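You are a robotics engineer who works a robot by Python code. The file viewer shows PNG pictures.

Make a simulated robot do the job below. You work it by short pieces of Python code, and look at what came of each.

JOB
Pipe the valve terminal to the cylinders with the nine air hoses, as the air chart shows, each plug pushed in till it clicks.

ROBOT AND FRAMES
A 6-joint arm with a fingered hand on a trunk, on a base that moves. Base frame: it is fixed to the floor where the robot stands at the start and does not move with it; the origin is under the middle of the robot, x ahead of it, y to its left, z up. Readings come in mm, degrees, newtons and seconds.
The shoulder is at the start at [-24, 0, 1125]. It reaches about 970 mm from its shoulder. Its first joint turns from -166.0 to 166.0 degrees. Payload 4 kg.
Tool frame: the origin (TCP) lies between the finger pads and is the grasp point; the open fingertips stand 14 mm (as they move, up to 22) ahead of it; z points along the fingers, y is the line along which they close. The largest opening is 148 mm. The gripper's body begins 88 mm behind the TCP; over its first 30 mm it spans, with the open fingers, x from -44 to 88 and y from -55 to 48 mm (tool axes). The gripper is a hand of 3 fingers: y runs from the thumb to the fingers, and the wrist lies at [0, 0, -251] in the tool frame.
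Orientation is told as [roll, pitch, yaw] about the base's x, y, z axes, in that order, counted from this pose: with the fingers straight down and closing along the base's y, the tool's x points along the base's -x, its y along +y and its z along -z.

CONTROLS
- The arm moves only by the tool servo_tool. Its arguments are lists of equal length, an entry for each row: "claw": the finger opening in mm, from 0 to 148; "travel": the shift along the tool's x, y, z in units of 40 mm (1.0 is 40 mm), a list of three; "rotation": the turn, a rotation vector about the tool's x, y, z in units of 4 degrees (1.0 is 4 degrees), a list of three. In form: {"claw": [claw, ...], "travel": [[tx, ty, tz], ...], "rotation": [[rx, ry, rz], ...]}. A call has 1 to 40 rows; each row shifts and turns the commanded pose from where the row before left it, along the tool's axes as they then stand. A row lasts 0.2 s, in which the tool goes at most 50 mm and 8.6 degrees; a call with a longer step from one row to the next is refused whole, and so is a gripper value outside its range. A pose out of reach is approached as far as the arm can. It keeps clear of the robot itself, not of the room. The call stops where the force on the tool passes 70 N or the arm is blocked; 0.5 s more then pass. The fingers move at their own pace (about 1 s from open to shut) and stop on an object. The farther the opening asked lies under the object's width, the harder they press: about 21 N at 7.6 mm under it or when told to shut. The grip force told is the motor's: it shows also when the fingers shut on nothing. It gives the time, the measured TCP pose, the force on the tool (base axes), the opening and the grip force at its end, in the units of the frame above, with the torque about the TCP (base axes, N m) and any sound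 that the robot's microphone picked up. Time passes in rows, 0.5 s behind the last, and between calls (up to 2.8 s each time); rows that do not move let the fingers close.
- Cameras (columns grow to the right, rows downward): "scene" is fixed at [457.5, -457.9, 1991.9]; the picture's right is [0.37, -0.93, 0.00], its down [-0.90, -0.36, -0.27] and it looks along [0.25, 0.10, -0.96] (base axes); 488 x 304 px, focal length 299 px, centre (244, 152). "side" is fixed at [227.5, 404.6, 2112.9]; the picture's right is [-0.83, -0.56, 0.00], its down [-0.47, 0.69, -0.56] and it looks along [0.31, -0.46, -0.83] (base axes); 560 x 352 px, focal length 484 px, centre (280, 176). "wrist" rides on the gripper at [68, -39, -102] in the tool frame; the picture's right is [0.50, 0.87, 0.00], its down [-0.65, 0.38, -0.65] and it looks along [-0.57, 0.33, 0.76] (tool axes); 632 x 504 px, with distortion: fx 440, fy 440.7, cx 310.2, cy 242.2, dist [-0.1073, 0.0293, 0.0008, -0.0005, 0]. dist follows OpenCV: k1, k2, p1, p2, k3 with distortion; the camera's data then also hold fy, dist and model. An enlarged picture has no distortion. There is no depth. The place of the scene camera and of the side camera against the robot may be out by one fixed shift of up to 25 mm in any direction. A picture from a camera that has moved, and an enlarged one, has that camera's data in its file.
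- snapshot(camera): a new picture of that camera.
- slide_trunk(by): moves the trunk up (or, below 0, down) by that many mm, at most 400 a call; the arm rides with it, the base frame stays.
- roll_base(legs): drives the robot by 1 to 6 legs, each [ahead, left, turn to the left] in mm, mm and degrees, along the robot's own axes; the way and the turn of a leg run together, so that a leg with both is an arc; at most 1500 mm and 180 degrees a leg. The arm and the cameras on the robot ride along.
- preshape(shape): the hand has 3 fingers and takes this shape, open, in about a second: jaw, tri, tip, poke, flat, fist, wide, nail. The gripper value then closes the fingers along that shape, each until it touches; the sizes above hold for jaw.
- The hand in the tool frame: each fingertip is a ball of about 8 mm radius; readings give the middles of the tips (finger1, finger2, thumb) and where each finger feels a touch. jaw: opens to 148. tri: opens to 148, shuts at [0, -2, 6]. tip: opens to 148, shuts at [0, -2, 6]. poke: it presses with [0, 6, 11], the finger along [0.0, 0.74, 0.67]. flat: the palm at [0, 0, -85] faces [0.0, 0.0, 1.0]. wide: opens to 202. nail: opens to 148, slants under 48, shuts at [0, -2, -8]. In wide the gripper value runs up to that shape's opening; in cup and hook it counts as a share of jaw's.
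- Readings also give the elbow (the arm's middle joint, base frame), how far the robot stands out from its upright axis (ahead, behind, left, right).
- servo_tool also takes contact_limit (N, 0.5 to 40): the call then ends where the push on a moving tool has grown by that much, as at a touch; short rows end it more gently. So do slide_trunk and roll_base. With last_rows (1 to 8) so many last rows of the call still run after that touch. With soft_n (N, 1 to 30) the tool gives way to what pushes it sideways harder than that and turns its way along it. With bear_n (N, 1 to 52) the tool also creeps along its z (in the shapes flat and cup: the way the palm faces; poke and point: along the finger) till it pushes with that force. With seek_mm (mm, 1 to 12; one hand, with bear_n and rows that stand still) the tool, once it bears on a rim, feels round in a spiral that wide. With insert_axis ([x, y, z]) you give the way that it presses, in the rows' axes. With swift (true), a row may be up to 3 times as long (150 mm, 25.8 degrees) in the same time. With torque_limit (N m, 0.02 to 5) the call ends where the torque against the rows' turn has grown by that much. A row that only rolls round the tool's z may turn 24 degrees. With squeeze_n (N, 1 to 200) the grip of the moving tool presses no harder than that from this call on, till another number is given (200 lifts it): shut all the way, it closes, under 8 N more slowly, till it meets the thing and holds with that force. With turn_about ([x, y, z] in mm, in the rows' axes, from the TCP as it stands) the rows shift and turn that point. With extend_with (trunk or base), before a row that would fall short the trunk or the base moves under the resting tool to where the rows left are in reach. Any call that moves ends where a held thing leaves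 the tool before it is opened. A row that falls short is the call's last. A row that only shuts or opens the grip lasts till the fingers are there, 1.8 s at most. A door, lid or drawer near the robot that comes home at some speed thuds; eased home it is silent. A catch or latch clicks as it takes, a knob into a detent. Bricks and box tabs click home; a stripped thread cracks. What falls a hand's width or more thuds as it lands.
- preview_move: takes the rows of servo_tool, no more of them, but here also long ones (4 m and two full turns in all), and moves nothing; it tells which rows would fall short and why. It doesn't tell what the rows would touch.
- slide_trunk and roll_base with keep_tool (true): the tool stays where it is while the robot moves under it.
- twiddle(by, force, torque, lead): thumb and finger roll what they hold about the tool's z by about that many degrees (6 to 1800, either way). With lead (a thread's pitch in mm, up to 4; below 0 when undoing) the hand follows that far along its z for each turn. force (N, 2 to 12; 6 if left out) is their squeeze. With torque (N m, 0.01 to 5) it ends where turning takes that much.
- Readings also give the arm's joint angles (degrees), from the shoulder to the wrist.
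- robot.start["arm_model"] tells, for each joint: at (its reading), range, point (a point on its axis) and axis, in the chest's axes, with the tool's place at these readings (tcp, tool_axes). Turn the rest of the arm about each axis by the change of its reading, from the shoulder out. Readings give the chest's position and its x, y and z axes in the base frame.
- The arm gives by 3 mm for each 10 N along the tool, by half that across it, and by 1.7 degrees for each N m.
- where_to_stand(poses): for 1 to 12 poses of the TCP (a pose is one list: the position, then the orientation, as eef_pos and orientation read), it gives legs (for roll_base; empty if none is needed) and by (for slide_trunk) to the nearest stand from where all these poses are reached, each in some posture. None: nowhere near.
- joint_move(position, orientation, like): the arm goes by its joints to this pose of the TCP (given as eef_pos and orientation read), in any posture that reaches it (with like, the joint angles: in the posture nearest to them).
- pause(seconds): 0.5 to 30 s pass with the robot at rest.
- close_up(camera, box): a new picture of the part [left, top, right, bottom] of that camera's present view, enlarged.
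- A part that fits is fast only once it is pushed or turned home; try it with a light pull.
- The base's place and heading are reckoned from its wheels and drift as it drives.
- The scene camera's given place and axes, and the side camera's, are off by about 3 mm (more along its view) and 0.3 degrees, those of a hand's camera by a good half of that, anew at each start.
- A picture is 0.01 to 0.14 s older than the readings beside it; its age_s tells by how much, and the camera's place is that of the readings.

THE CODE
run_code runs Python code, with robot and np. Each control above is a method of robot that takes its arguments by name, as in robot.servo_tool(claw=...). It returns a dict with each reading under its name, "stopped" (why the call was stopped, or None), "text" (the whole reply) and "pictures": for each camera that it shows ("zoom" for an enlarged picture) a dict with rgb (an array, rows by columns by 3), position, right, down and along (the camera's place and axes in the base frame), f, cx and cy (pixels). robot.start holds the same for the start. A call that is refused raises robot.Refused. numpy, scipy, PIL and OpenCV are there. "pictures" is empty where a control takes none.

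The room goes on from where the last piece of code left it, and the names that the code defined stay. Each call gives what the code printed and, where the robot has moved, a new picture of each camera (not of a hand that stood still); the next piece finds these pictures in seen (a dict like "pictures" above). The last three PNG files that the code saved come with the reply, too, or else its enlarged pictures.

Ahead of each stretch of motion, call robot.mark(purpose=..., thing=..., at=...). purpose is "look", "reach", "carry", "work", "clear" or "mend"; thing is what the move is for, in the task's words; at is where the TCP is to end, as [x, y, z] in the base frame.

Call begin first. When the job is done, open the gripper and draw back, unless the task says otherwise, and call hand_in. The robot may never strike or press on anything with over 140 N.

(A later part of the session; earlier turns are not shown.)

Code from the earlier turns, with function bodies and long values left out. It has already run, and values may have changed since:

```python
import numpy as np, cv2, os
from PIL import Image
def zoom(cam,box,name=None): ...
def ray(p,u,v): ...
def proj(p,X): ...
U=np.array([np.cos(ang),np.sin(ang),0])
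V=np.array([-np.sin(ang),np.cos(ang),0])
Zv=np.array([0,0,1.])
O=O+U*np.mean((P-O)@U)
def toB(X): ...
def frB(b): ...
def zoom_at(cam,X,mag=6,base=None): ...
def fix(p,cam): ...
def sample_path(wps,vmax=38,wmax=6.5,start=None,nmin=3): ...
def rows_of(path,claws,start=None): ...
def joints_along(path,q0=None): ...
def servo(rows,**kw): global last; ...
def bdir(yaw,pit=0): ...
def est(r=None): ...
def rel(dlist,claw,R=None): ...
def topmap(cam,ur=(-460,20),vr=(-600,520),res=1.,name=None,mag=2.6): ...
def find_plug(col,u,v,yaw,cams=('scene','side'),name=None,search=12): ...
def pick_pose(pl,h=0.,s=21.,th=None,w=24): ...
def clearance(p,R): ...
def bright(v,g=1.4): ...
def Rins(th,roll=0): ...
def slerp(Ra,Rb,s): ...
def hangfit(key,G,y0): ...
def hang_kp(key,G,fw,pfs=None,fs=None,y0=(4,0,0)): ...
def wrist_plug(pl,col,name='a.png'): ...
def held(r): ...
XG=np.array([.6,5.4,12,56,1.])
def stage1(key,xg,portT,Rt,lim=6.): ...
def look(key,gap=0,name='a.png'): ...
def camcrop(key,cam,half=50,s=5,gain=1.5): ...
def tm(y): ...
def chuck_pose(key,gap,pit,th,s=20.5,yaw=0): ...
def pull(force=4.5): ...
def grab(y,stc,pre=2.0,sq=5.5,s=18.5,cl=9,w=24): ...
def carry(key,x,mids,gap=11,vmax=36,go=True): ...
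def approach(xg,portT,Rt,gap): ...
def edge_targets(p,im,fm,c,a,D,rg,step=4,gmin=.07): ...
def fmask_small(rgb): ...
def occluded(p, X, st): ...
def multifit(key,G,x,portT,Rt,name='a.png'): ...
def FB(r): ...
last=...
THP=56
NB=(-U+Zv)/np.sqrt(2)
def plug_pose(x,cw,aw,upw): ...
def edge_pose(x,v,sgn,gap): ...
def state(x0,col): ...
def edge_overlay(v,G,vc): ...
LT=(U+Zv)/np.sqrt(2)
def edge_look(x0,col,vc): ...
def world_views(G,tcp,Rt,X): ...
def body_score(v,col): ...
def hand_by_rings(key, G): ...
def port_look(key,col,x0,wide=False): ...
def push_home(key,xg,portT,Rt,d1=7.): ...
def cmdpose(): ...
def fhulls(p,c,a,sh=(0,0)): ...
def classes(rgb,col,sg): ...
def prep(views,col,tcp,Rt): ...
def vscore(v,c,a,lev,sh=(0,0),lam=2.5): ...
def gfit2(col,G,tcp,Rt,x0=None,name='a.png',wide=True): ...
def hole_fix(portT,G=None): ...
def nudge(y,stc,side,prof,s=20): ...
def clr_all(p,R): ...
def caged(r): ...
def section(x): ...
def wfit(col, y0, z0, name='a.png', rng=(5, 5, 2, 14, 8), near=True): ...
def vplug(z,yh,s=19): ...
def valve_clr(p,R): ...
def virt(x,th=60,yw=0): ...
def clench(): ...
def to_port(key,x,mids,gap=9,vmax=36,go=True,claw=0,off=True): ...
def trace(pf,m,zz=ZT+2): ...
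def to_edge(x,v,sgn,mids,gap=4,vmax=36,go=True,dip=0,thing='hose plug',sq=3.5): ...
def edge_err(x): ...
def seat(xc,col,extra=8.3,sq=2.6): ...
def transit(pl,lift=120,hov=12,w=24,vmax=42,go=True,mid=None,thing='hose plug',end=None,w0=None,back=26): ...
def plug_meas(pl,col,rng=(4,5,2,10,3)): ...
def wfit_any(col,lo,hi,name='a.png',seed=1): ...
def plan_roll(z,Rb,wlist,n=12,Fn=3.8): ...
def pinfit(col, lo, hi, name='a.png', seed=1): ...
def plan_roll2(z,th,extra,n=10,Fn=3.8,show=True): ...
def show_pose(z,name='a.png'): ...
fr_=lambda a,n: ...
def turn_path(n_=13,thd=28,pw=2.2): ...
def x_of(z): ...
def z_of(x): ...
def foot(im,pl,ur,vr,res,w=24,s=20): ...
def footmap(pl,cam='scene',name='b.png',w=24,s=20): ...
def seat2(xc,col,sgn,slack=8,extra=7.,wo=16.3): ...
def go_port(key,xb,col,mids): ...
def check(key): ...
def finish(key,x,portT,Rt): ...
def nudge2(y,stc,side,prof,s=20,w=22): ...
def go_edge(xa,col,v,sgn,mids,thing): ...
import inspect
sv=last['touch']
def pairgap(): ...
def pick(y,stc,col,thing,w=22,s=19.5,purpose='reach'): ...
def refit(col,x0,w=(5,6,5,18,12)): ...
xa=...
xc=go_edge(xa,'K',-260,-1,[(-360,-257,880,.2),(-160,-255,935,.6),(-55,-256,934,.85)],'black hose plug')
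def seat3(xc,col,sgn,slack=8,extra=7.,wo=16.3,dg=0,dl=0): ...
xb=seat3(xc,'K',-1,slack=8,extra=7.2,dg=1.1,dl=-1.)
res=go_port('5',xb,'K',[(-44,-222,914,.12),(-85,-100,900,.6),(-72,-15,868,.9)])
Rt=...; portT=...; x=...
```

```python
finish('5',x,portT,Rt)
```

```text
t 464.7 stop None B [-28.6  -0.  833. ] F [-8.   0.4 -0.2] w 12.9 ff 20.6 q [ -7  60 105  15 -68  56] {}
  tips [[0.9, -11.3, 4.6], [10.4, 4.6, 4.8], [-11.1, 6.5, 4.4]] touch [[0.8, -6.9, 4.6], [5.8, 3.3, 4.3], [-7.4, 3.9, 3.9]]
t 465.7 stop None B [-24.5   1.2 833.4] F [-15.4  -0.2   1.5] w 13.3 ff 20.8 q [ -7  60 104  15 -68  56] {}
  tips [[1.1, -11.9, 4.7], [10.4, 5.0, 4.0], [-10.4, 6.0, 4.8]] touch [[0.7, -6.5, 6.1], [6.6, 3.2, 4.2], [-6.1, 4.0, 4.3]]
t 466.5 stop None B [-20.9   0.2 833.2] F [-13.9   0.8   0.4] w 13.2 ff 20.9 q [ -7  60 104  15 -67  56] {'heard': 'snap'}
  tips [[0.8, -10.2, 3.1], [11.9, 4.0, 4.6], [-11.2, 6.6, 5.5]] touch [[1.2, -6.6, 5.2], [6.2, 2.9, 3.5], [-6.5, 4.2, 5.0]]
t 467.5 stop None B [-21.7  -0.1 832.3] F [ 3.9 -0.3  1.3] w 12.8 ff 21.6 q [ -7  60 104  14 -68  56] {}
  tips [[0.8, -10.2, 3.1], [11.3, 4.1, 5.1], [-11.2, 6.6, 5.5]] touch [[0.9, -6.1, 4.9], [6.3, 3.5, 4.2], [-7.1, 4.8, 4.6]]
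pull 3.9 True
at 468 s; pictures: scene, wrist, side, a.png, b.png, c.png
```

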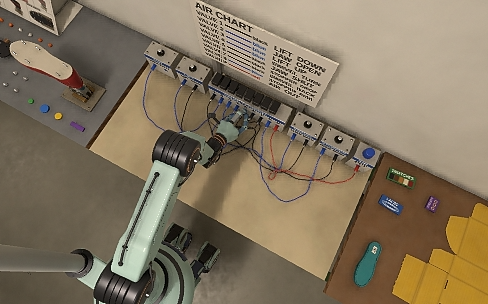

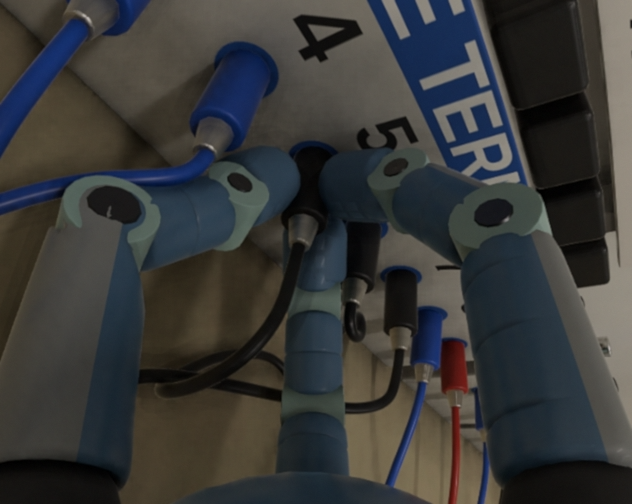

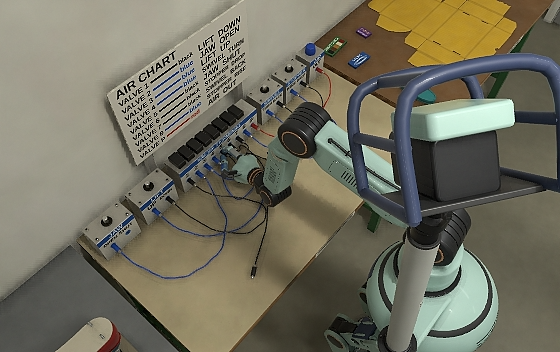

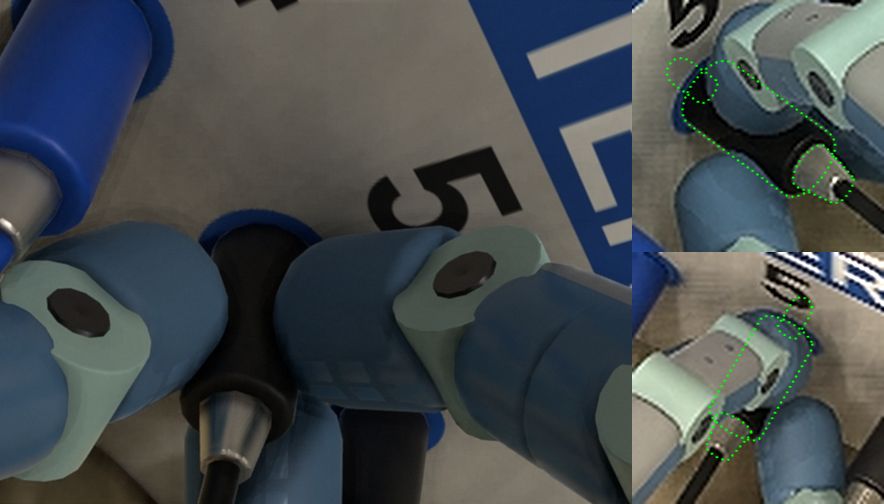

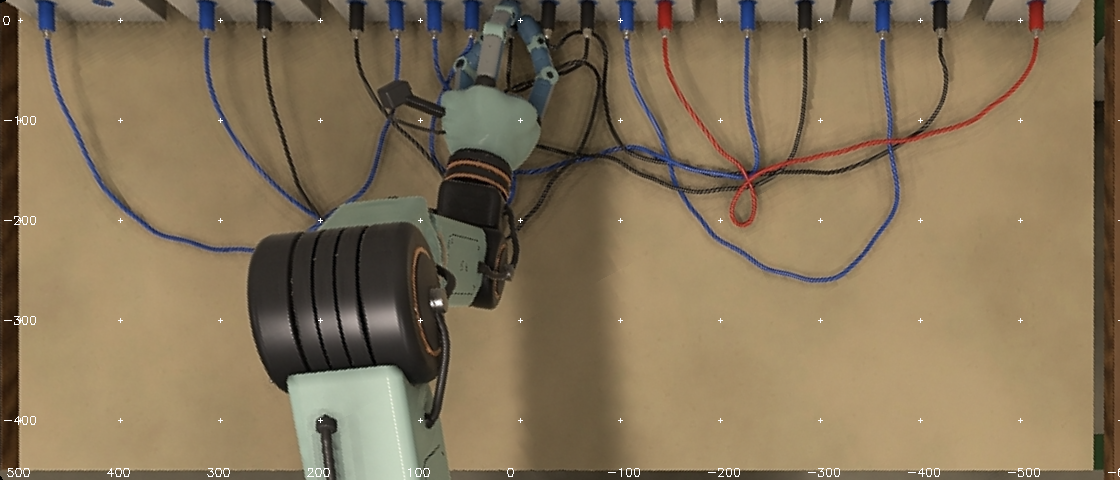

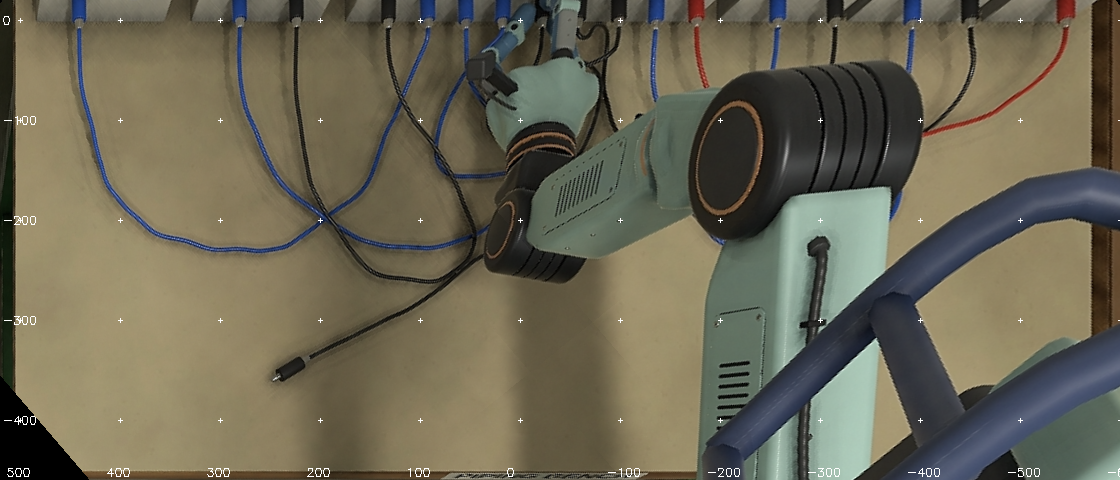

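```python
pl=find_plug('K',-349,230,122,name='a.png',search=8,cams=('side',));print(pl)
footmap(pl,cam='side',w=22)
transit(pl,hov=13,w=22,w0=21,back=32,go=False);
```

```text
side [-349.8  231.4  119.9] fill 0.73 edge [-350.   231.2  121.2] [0.43, 0.48, 0.09] [4, 30, 5]
[-350.03  231.18  121.21]
21 jmin [  -8.   43.  104. -123.  -73.   56.    0.] jmax [ 10.  60. 119.  15. -62.  78.   0.] dq [ 3.  5.  6. 11.  4.  2.  0.] clear 46 59
at 468 s; pictures: a.png, b.png
```

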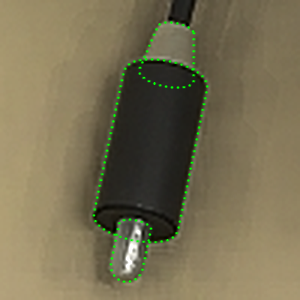

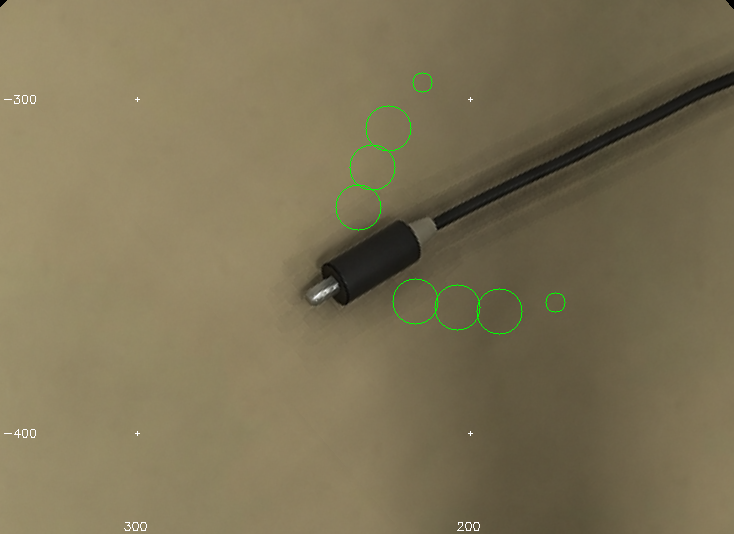

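```python
robot.mark(purpose='clear',thing='black hose plug in port 5',at=(est()[0]-U*32).tolist())
transit(pl,hov=12,w=22,w0=21,back=34,thing='last black hose, left plug')
y,stc=plug_meas(pl,'K',rng=(5,6,2,20,3));print(y)
topmap('scene',name='b.png');
```

```text
21 jmin [  -8.   43.  104. -123.  -73.   56.    0.] jmax [ 10.  60. 119.  15. -62.  78.   0.] dq [ 3.  5.  6. 11.  4.  2.  0.] clear 47 58
t 472.1 stop None B [-348.2  225.6  811.9] F [0.3 0.8 0.5] w 22.0 ff 0.1 q [  -8   53  104 -122  -62   76] {}
  tips [[1.7, -18.3, 6.2], [17.0, 9.1, 5.9], [-15.3, 8.8, 6.4]] touch []
[-347.6  225.9  811. ] [-346.   224.5  812. ]
wfit [-350.2  231.4  786.9  121.8    0.9] 634
[-350.19  231.39  121.8     0.04]
at 472 s; pictures: scene, wrist, side, a.png, b.png
```

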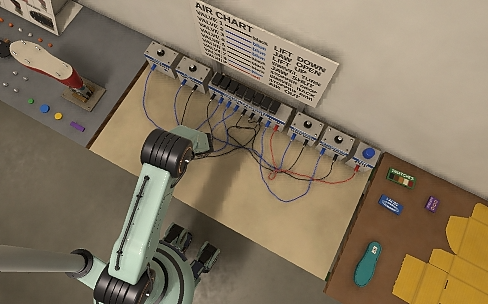

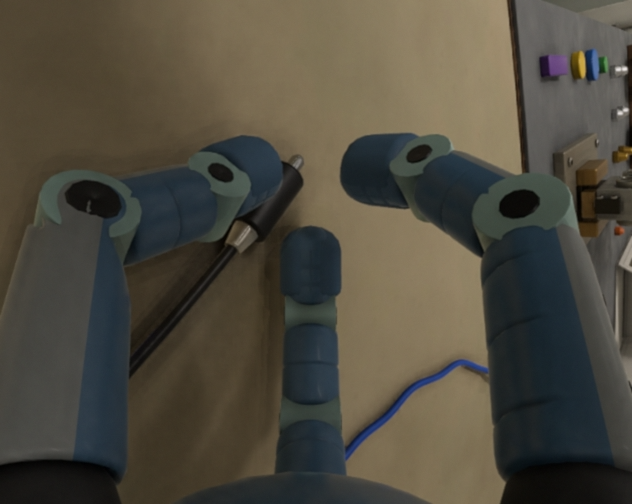

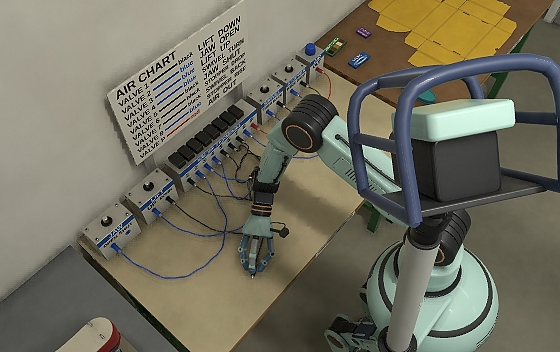

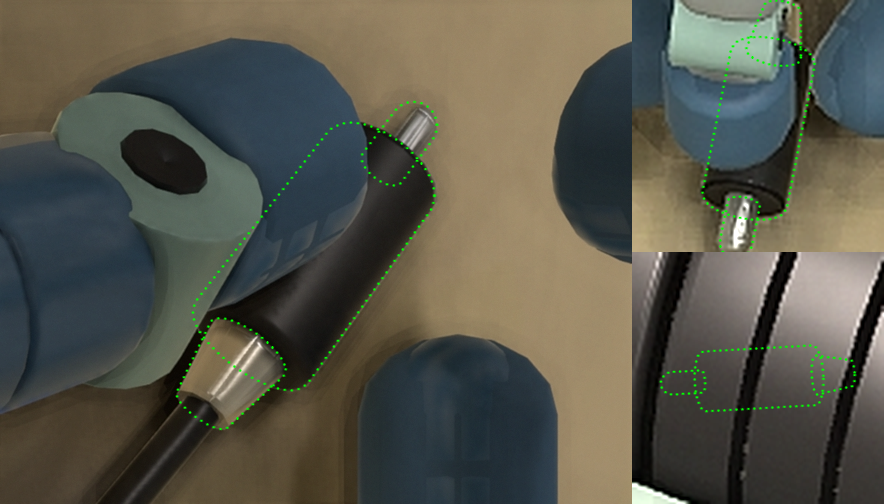

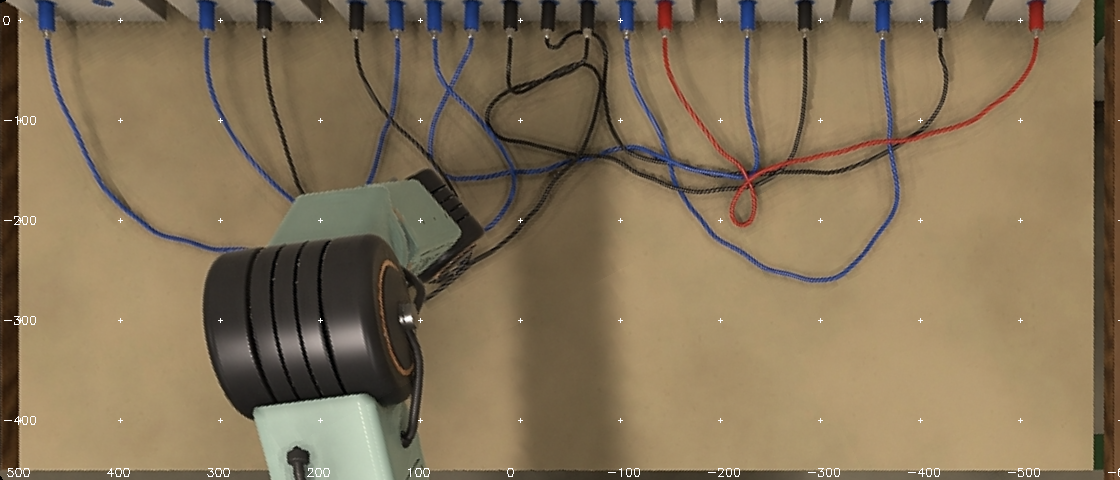

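```python
xa,ok=pick(y,stc,'K','last black hose, left plug',w=22,s=19.)
if ok:
    xc=go_edge(xa,'K',252,+1,[(-305,230,880,.25),(-148,240,932,.62),(-58,245,934,.87)],'black hose plug')
```

```text
t 473.2 stop None B [-343.9  224.3  800.3] F [ 0.4  1.  -0.3] w 22.0 ff 0.0 q [  -8   55  103 -123  -62   76] {}
  tips [[1.7, -18.3, 6.2], [17.0, 9.1, 5.9], [-15.3, 8.8, 6.4]] touch []
t 474.3 stop None B [-344.   224.4  798.5] F [-0.1 -0.3  0.2] w 18.1 ff 3.4 q [  -8   55  102 -123  -62   76] {}
  tips [[-0.2, -10.5, 3.1], [13.3, 6.3, 5.2], [-13.4, 8.1, 5.3]] touch [None, [7.5, 8.7, 6.0], [-5.9, 8.2, 5.4]]
inhand [ 0.48  4.12 13.44 55.87 -0.22] sd [0.29 0.21 0.5  0.61 0.42] [0.42, 0.4, 0.48] [14, 31, 24] tip [ 0.39 -8.41 31.93]
  pair up 2.1 s 21.5; third up 17.9 s 13.3
plug(u,z-ZE) [-348.4, -102.8] tips [[-348.8, -84.9], [-333.3, -100.0], [-355.5, -101.5]] angle,dist [(88, 17.9), (13, 13.1), (5, 13.9)]
pinch ok True 26.7
14 jmin [  -8.   41.   76. -123.  -63.   52.    0.] jmax [ -5.  58. 110. -83. -55.  77.   0.] dq [1. 5. 4. 7. 2. 6. 0.] clear [99, 72, 44, 16, -6, -10] valves 20
t 477.1 stop stopped in row 12: the held thing left the tool; the commanded pose is now the measured one B [-87.9 245.6 933.6] F [ 0.  -0.3 -0.5] w 12.3 ff 4.0 q [ -6  48  87 -95 -56  62] {'heard': 'thud', 'stopped in row 12': 'the held thing left the tool; the commanded pose is now the measured one'}
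  tips [[-1.1, -9.2, 3.7], [8.8, 4.8, 4.0], [-9.7, 6.2, 3.6]] touch []
[-88.  245.8 934.2] [-16.1 242.8 905.7]
at 477 s; pictures: scene, wrist, side, b.png
```

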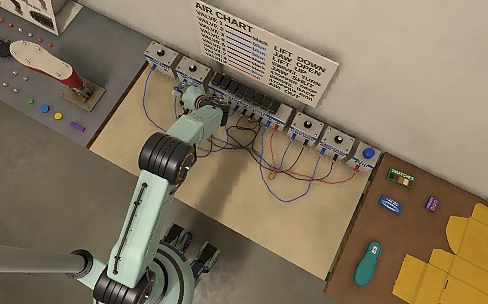

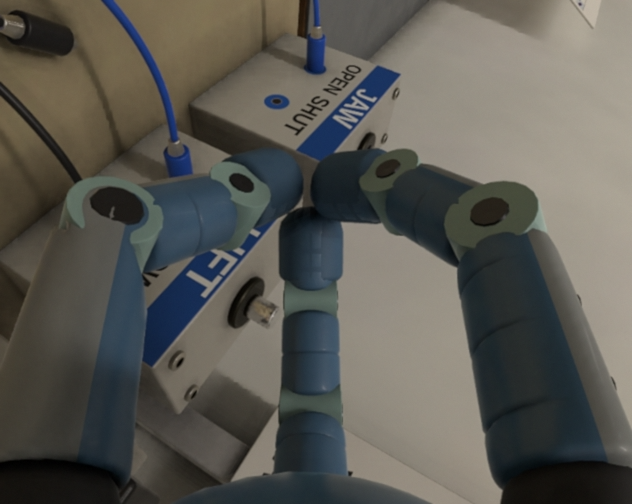

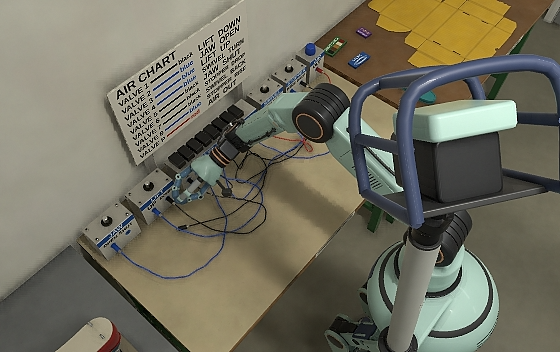

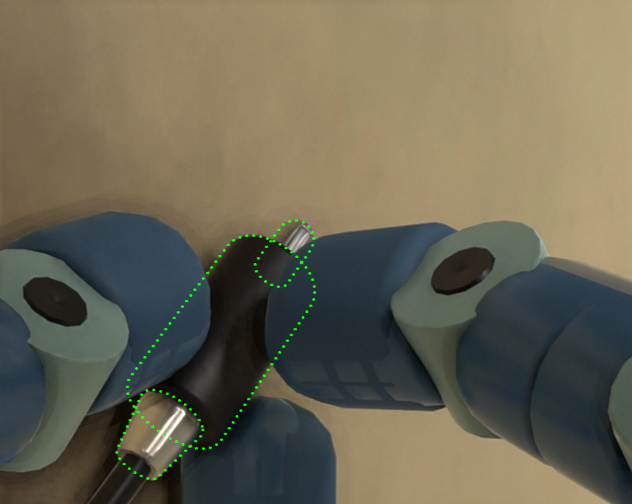

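```python
topmap('side',name='c.png')
pl=find_plug('K',-105,255,60,name='a.png',search=20,cams=('side',));print(pl)
footmap(pl,cam='side',w=22)
```

```text
side [-89.2 267.6  57.6] fill 0.5 edge [-89.5 266.7  57.7] [0.57, 0.06, 0.61] [7, 30, 6]
[-89.49 266.72  57.66]
at 477 s; pictures: c.png, a.png, b.png
```

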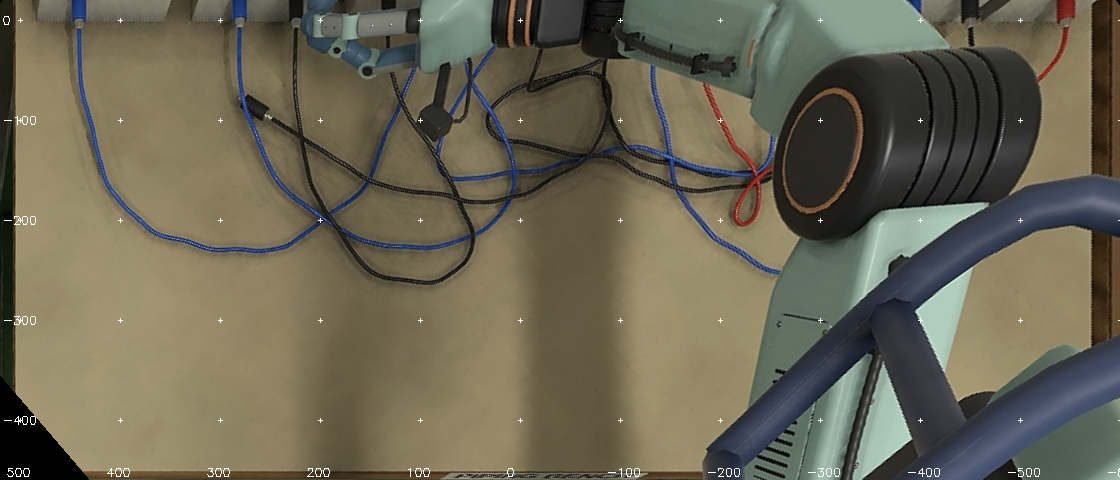

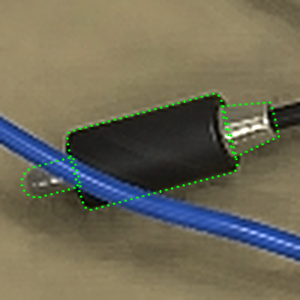

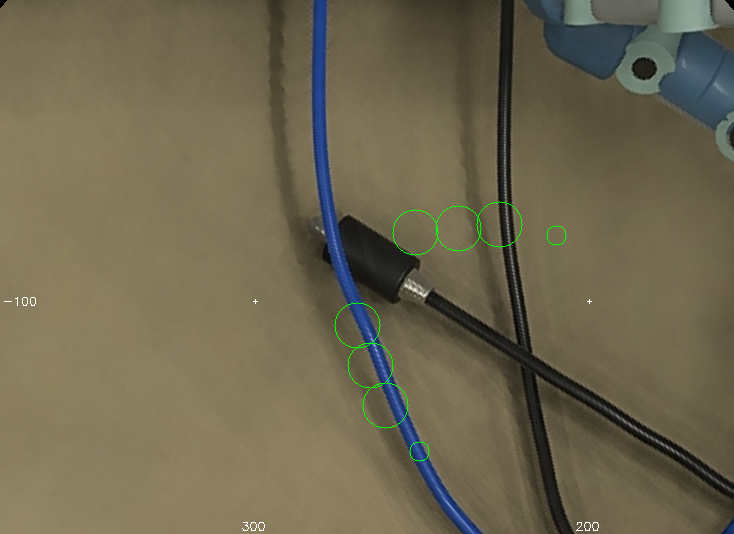

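```python
X=frB([-100,250,795])
Image.fromarray(bright(zoom_at('side',X,6)['rgb'])).save('a.png')
r_=robot.close_up(camera='wrist',box=[0,0,280,224]);Gw=fix(r_['pictures']['zoom'],'wrist');Image.fromarray(bright(Gw['rgb'])).save('b.png')
Image.fromarray(bright(zoom_at('side',frB([-170,90,790]),5)['rgb'])).save('c.png')
```

```text
at 477 s; pictures: a.png, b.png, c.png
```

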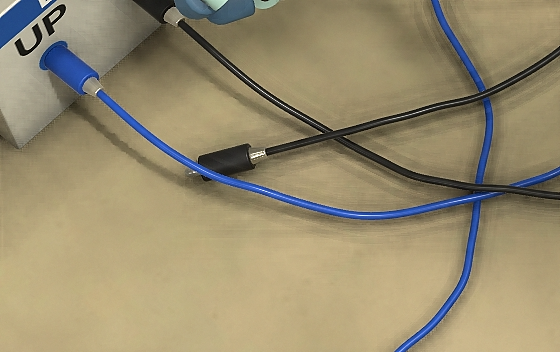

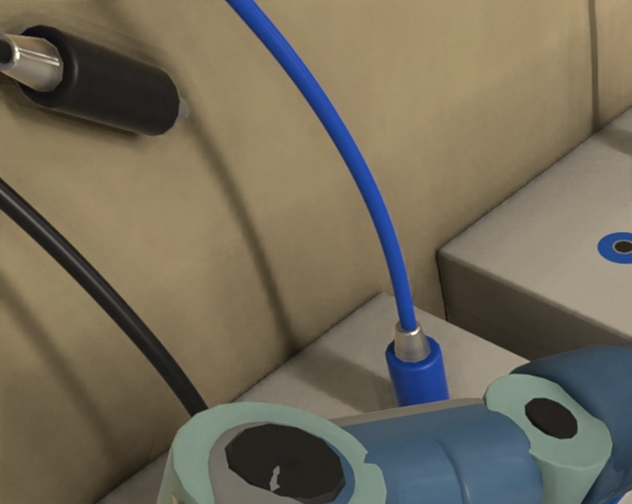

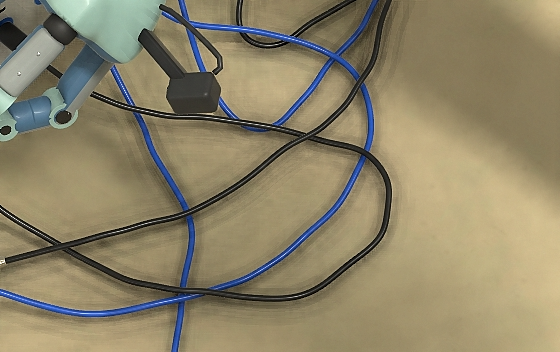

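```python
sv=last['touch'];last['touch']=[]
zK=wfit_any('K',[-98,256,784,45,-30],[-80,276,798,70,5]);last['touch']=sv
Gs=zoom_at('side',frB([-100,250,795]),6)
def ray(p,uv):
    d=np.array(p['along'])+np.array(p['right'])*(uv[0]-p['cx'])/p['f']+np.array(p['down'])*(uv[1]-p['cy'])/p['f'];return np.array(p['position']),d/np.linalg.norm(d)
def tri_curve(pa,A,pb,B):
    B=np.array(B,float);t=np.linspace(0,1,300);from scipy.interpolate import splprep,splev
    Bs=np.array(splev(t,splprep(B.T,s=0,k=min(3,len(B)-1))[0])).T;out=[]
    for a in A:
        o,d=ray(pa,a);zs=np.arange(780,840,.25);P=o+d*((zs-o[2])/d[2])[:,None];q=proj(pb,P);D=np.linalg.norm(q[:,None]-Bs[None],axis=2).min(1);i=D.argmin();out.append(np.r_[toB(P[i]),D[i]])
    return np.array(out).round(1)
Gs=fix(Gs,'side') if 'fixed' not in inspect.getsource(zoom) and 'fix(' not in inspect.getsource(zoom) else Gs
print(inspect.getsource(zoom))
print(tri_curve(Gs,[(100,92),(130,121),(160,146),(190,165),(220,178),(260,190),(300,204)],Gw,[(407,325),(397,270),(378,212),(345,140),(300,75),(240,2)]))
print(tri_curve(Gs,[(190,30),(220,59),(260,91),(300,116),(330,134),(370,154)],Gw,[(198,412),(160,355),(110,297),(55,240),(0,188)]))
```

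```text
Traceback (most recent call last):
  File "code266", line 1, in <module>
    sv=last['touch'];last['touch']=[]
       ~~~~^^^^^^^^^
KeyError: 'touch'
at 477 s; pictures: none, as the robot has not moved
```

```python
last['touch']=[]
zK=wfit_any('K',[-98,256,784,45,-30],[-80,276,798,70,5])
Gs=zoom_at('side',frB([-100,250,795]),6)
def ray(p,uv):
    d=np.array(p['along'])+np.array(p['right'])*(uv[0]-p['cx'])/p['f']+np.array(p['down'])*(uv[1]-p['cy'])/p['f'];return np.array(p['position']),d/np.linalg.norm(d)
def tri_curve(pa,A,pb,B):
    B=np.array(B,float);t=np.linspace(0,1,300);from scipy.interpolate import splprep,splev
    Bs=np.array(splev(t,splprep(B.T,s=0,k=min(3,len(B)-1))[0])).T;out=[]
    for a in A:
        o,d=ray(pa,a);zs=np.arange(780,840,.25);P=o+d*((zs-o[2])/d[2])[:,None];q=proj(pb,P);D=np.linalg.norm(q[:,None]-Bs[None],axis=2).min(1);i=D.argmin();out.append(np.r_[toB(P[i]),D[i]])
    return np.array(out).round(1)
print(tri_curve(Gs,[(100,92),(130,121),(160,146),(190,165),(220,178),(260,190),(300,204)],Gw,[(407,325),(397,270),(378,212),(345,140),(300,75),(240,2)]))
print(tri_curve(Gs,[(190,30),(220,59),(260,91),(300,116),(330,134),(370,154)],Gw,[(198,412),(160,355),(110,297),(55,240),(0,188)]))
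```

```text
wfit [-90.5 267.3 789.7  52.2  -6.7] 778 touch s [] dir [ 0.61  0.78 -0.12] in hand [-82.8  83.7  86.5] [0.52 0.02 0.85]
[[ -17.8  287.1  837.5   76.5]
 [ -41.3  288.4  836.8    0.5]
 [ -63.1  288.3  836.8    0.4]
 [ -81.8  285.7  835.8    0.4]
 [ -97.6  280.6  834.2    0.6]
 [-116.7  272.   832.5   11.1]
 [-138.1  265.1  834.2  181.1]]
[[ -20.3  230.4  828.   113. ]
 [ -47.9  234.   834.    26.3]
 [ -75.8  233.1  832.     0.3]
 [ -98.6  228.4  826.2    0.5]
 [-119.6  227.1  830.5  122.9]
 [-143.7  222.6  832.2  382.1]]
at 477 s; pictures: a.png
```

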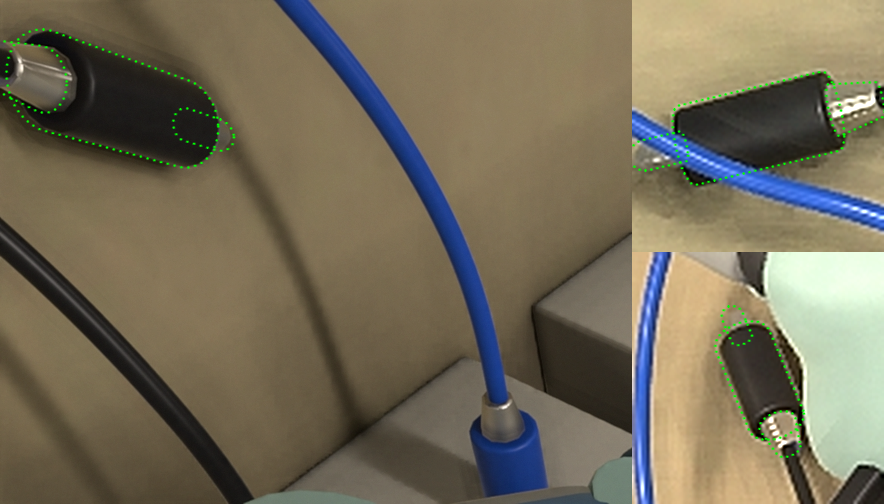

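```python
Gs=fix(Gs,'side')
Gc=fix(zoom_at('scene',frB([-110,250,795]),6),'scene');Image.fromarray(cv2.resize(bright(Gc['rgb']),None,fx=2,fy=2,interpolation=cv2.INTER_CUBIC)).save('b.png')
print(tri_curve(Gs,[(130,121),(160,146),(190,165),(220,178),(260,190),(300,204)],Gw,[(407,325),(397,270),(378,212),(345,140),(300,75),(240,2)]))
print(tri_curve(Gs,[(220,59),(260,91),(300,116),(330,134),(370,154)],Gw,[(198,412),(160,355),(110,297),(55,240),(0,188)]))
z_=wfit('K',[-90.5,267,54],790,name='a.png',rng=(6,6,5,12,25),near=False)
```

```text
[[ -58.6  293.2  831.2    0.2]
 [ -78.3  292.1  827.5    0.3]
 [ -94.6  288.3  822.     0.5]
 [-109.3  282.7  818.2    8.5]
 [-130.4  275.   820.8  155.2]
 [-149.   266.4  816.5  358.2]]
[[ -62.8  238.   824.8    0.1]
 [ -86.6  234.8  815.     0.4]
 [-113.4  232.2  817.   123.7]
 [-132.3  229.6  817.   302.3]
 [-149.7  220.9  804.8  615.7]]
wfit [-90.2 266.7 788.4  51.6  -8. ] 421
at 477 s; pictures: b.png, a.png
```

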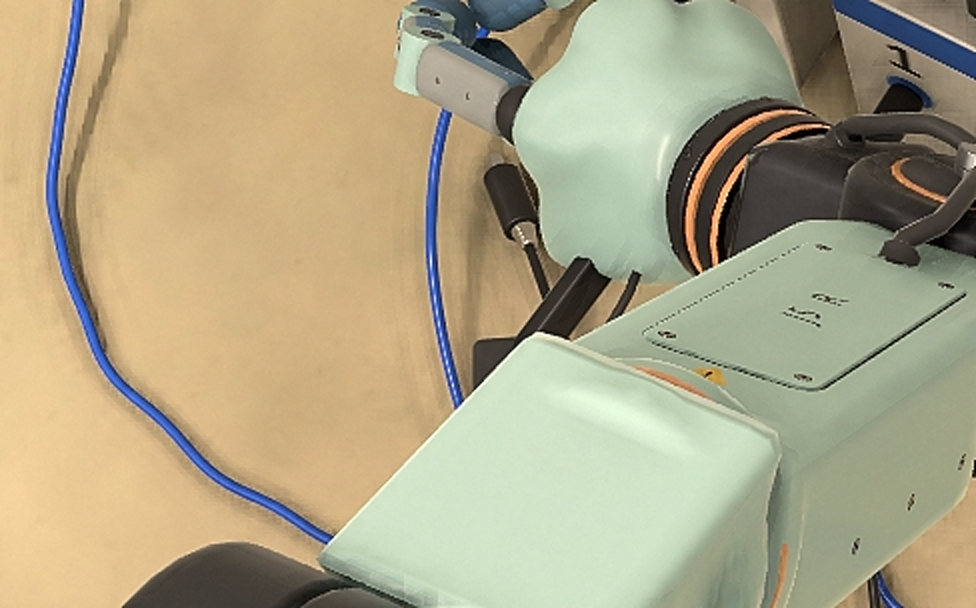

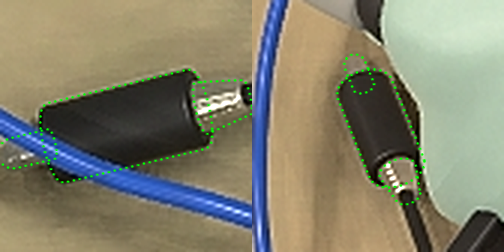

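```python
pl=np.array([-90.3,266.9,52.])
p0,Ra=est();ph,Rh=pick_pose(pl,42,s=19.5,th=44,w=22)
path,fr=sample_path([(p0*.5+ph*.5+Zv*12-U*6,slerp(Ra,Rh,.72)),(ph,Rh)],vmax=30,wmax=8,start=(p0,Ra));J=joints_along([(p0,Ra)]+path)
print(len(path),J.min(0).round(),J.max(0).round(),np.abs(np.diff(J,axis=0)).max(0).round(),[clearance(*q) for q in path],min(valve_clr(*q) for q in path))
assert J[:,6].max()<1 and min(clearance(*q)[0] for q in path)>15
robot.mark(purpose='mend',thing='last black hose, left plug (fell; pick it up again)',at=pick_pose(pl,0,s=19.5,th=44,w=22)[0].tolist())
r=servo(rows_of(path,22,cmdpose()),squeeze_n=4)
z_=wfit('K',pl,788.5,name='a.png',rng=(5,5,3,12,16))
```

```text
10 [-16.  42.  87. -95. -56.  62.   0.] [ -6.  48. 100. -70. -25.  98.   0.] [2. 2. 3. 4. 4. 6. 0.] [(60, 119), (62, 119), (64, 117), (65, 114), (64, 109), (64, 103), (67, 92), (69, 67), (71, 47), (71, 41)] 68
t 479.6 stop None B [-92.9 260.5 841.4] F [ 0.1 -0.6 -0.2] w 20.9 ff 0.1 q [-16  48  96 -71 -25  99] {}
  tips [[-0.1, -20.6, 6.4], [16.5, 9.1, 5.8], [-15.9, 9.2, 6.1]] touch []
wfit [-99.1 263.3 789.4  15.6  22. ] 249
at 480 s; pictures: scene, wrist, side, a.png
```

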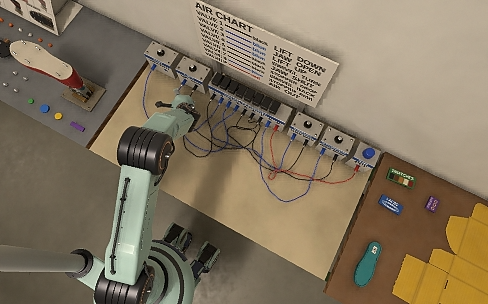

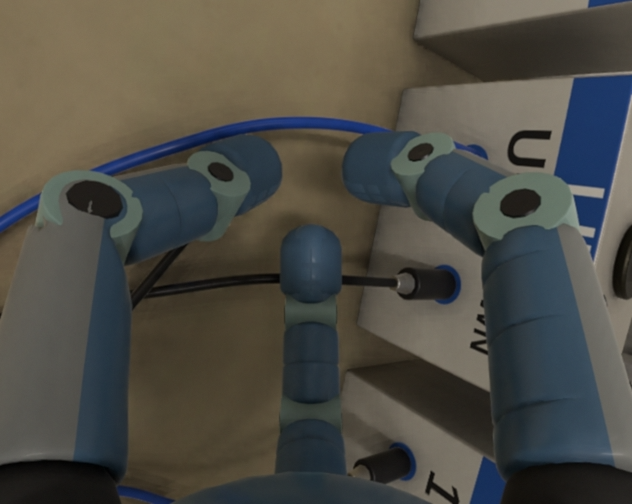

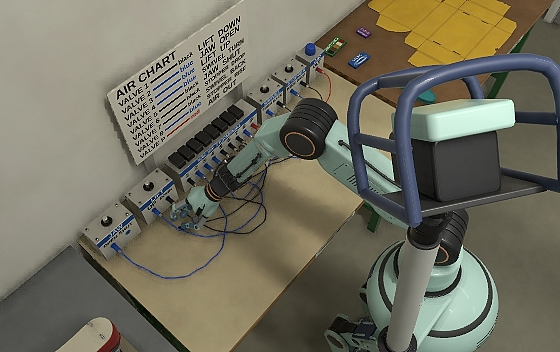

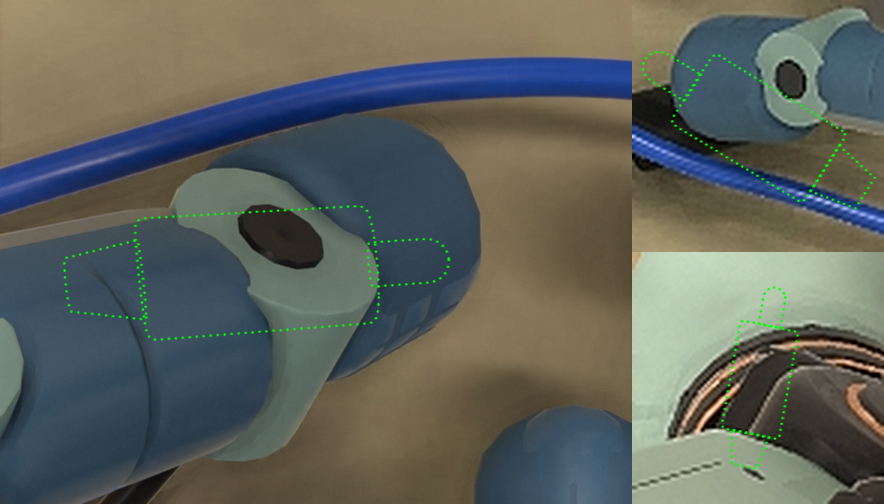

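```python
stc=est();ph,Rh=pick_pose(pl,11,s=19.5,th=44,w=22);p0,Ra=stc
r=servo(rows_of([(p0+(ph-p0)*np.array([min(1,2*f),min(1,2*f),f]),slerp(Ra,Rh,min(1,2*f))) for f in (.25,.55,.82,1)],22,stc))
z_=wfit('K',pl,787.8,name='a.png',rng=(6,6,3,14,12))
```

```text
t 480.7 stop None B [-95.  263.3 810.4] F [ 0.1 -0.6  0.8] w 21.1 ff 0.0 q [-16  52  95 -66 -26  94] {}
  tips [[-0.1, -20.6, 6.4], [16.5, 9.1, 5.8], [-15.9, 9.2, 6.1]] touch []
wfit [-89.2 268.7 786.8  55.2   1.2] 556
at 481 s; pictures: scene, wrist, side, a.png
```

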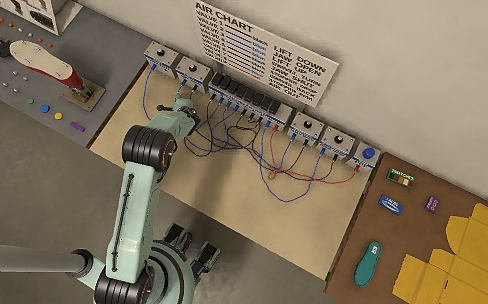

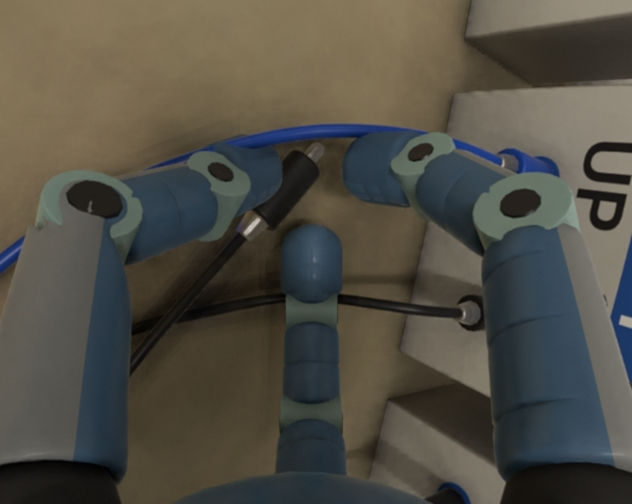

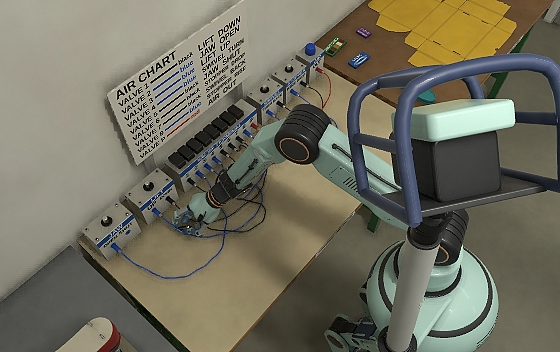

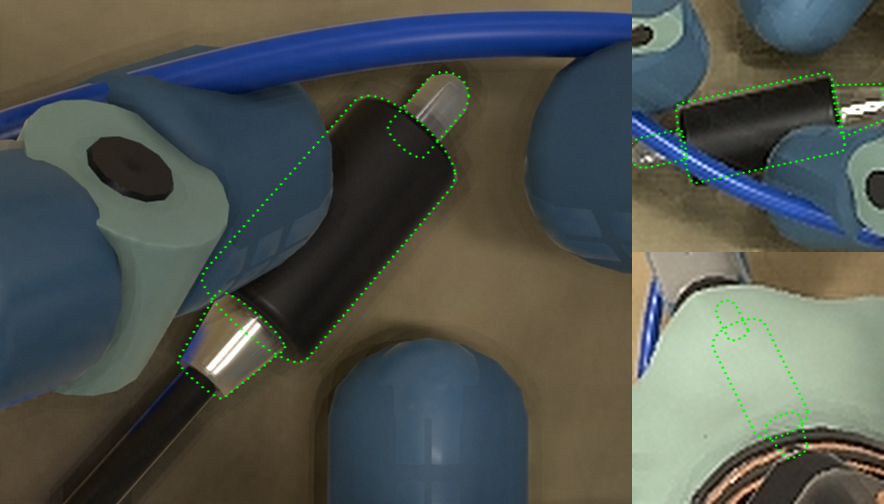

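```python
THP0=THP;THP=48
y=np.array([z_[0],z_[1],z_[3],-.0]);stc=est()
robot.mark(purpose='mend',thing='last black hose, left plug (pinch again)',at=pick_pose(y,0,s=18.8)[0].tolist())
r=grab(np.r_[y[:3],-.8],stc,pre=3,sq=4.2,s=18.8,w=22);THP=THP0
xa,v=state(XG*np.array([1,1,1,.88,1]),'K');Image.fromarray(v).save('b.png');section(xa);print(pairgap(),edge_err(xa)[2])
```

```text
t 482.0 stop None B [-92.7 263.8 800.4] F [-0.3  0.6  4.5] w 21.1 ff 0.1 q [-14  55  94 -63 -32  87] {}
  tips [[-0.1, -20.6, 6.4], [16.5, 9.1, 5.8], [-15.1, 8.5, 5.8]] touch [None, None, [-14.8, 14.0, 15.6]]
t 483.0 stop None B [-92.6 263.1 797.3] F [0.  0.4 4.5] w 18.7 ff 4.4 q [-14  55  94 -63 -32  87] {}
  tips [[0.5, -11.1, 3.3], [12.7, 4.6, 5.2], [-12.0, 6.5, 3.4]] touch [None, [6.8, 6.1, 5.5], [-9.5, 9.2, 9.4]]
inhand [ 0.79  4.02 12.3  46.53 -6.32] sd [0.22 0.17 0.38 0.68 0.46] [0.38, 1.18, 0.11] [19, 29, 28] tip [ -1.67 -11.25  28.42]
  pair up 4.4 s 19.8; third up 17.2 s 9.1
plug(u,z-ZE) [-88.5, -104.3] tips [[-86.8, -86.9], [-82.1, -99.9], [-103.7, -100.2]] angle,dist [(85, 17.2), (28, 12.1), (12, 14.3)]
24.799596770915446 4.2808822327569285
at 483 s; pictures: scene, wrist, side, b.png
```

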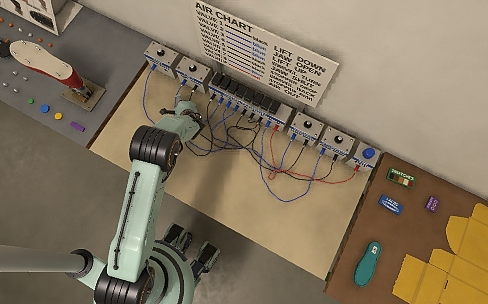

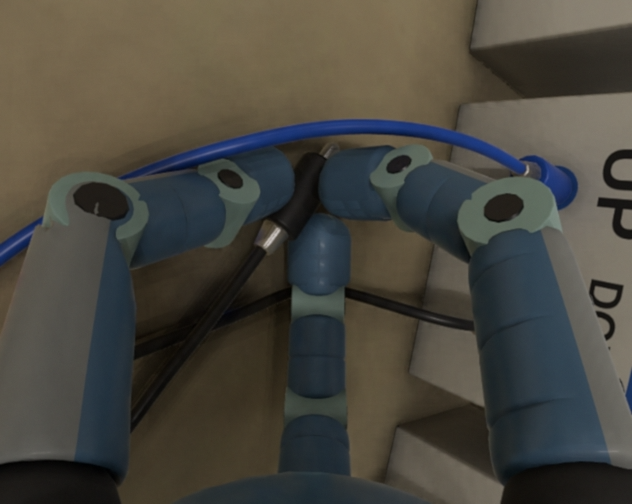

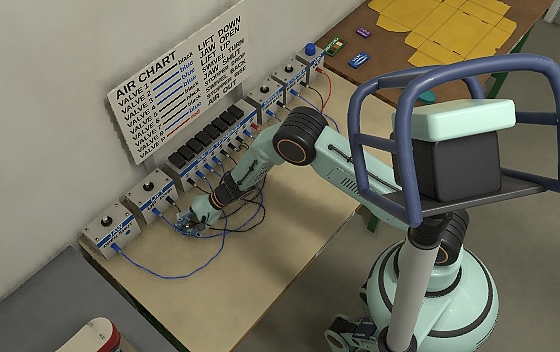

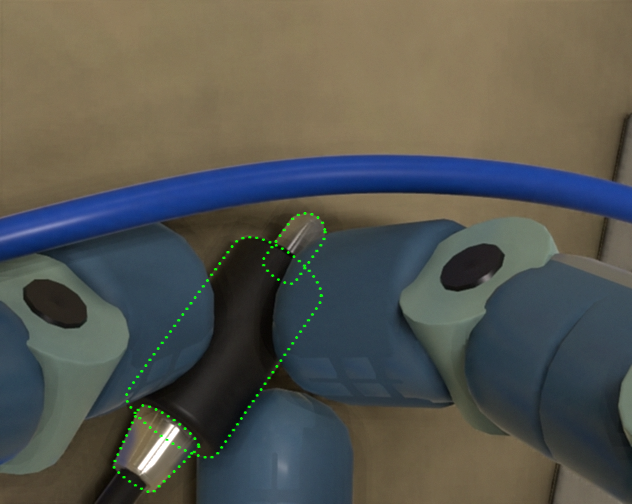

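```python
robot.mark(purpose='mend',thing='last black hose, left plug (pinch lower)',at=(est()[0]-Zv*2).tolist())
r=servo(rel([[0,0,0],-Zv*1.3,-Zv*1.2,-Zv*.6,[0,0,0]],[17.5,17.5,17.5,9,9]),squeeze_n=4.4)
xa,v=state(xa,'K');Image.fromarray(v).save('b.png');section(xa);print(pairgap(),edge_err(xa)[2])
```

```text
t 484.4 stop None B [-92.1 265.2 796.7] F [-2.2  0.2 10.9] w 19.2 ff 4.4 q [-14  55  94 -63 -32  87] {}
  tips [[0.5, -11.1, 3.3], [13.9, 4.0, 4.9], [-11.4, 7.1, 2.9]] touch [None, [7.0, 5.1, 4.9], [-7.9, 9.5, 10.0]]
inhand [ 1.26  3.27 11.5  46.79 -8.35] sd [0.24 0.17 0.41 0.72 0.5 ] [0.74, 0.68, 0.14] [20, 25, 29] tip [ -1.99 -11.86  27.61]
  pair up 3.5 s 20.1; third up 16.1 s 9.1
plug(u,z-ZE) [-87.0, -104.0] tips [[-85.7, -87.8], [-79.8, -100.2], [-102.5, -101.2]] angle,dist [(82, 16.1), (27, 12.5), (5, 14.1)]
25.578506602223673 3.379714920505501
at 484 s; pictures: scene, wrist, side, b.png
```

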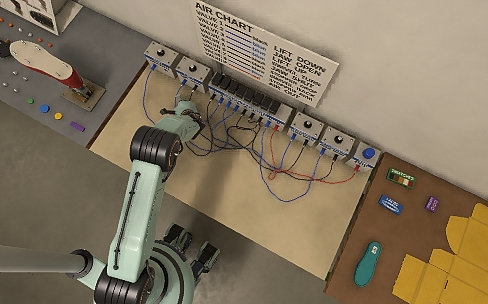

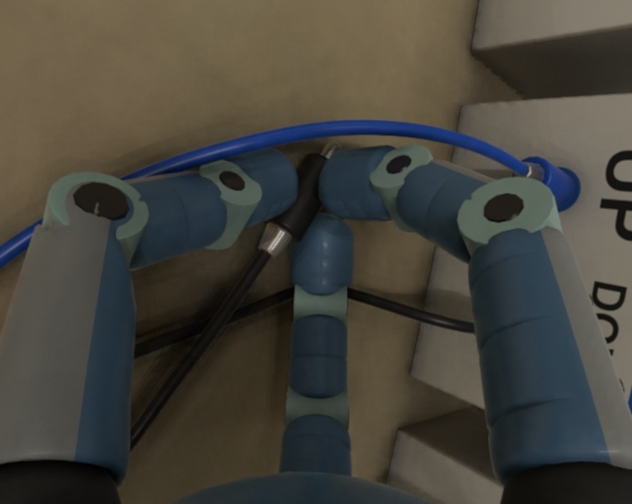

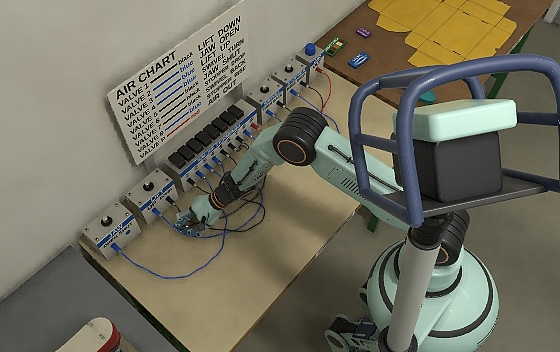

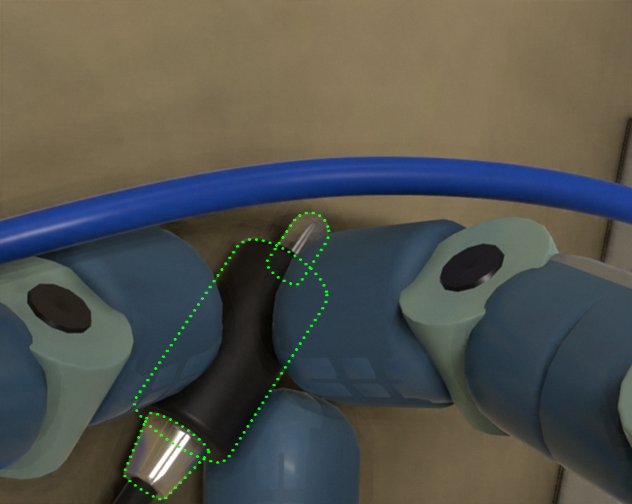

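```python
zc=z_of(xa);print(zc.round(1))
y=np.array([zc[0],zc[1],zc[3]*.5+55*.5,0]);stc=est();sc_=cmdpose()
a=bdir(y[2]);n=np.cross(Zv,a);path=[]
for d,h,th in [(0,1.5,48),(3,3.5,50),(8,4.5,52),(12,4.5,54)]:
    pt,Rt=pick_pose(y,h,s=19,th=th,w=22);path.append((pt+n*d,Rt))
robot.mark(purpose='mend',thing='last black hose, left plug (ease it clear of the hose beside it)',at=path[-1][0].tolist())
r=servo(rows_of(path,[20,22,22,22],sc_))
y2=y[:3]+np.r_[toB(O+n)[:2]*10,0]
y,stc=plug_meas(y2,'K',rng=(6,6,2,18,3));print(y2,y)
```

```text
[-87.  270.  786.3  63.1   1.7]
t 485.5 stop None B [-100.8  270.   807.3] F [0.7 0.1 1. ] w 22.1 ff 0.0 q [-13  56  95 -64 -39  84] {}
  tips [[-0.2, -19.9, 6.0], [17.6, 10.1, 5.9], [-16.5, 9.9, 5.7]] touch []
wfit [-92.4 272.1 786.8  60.3   2.1] 689
[-95.59 275.17  59.07] [-92.44 272.1   60.29  -0.02]
at 485 s; pictures: scene, wrist, side, a.png
```

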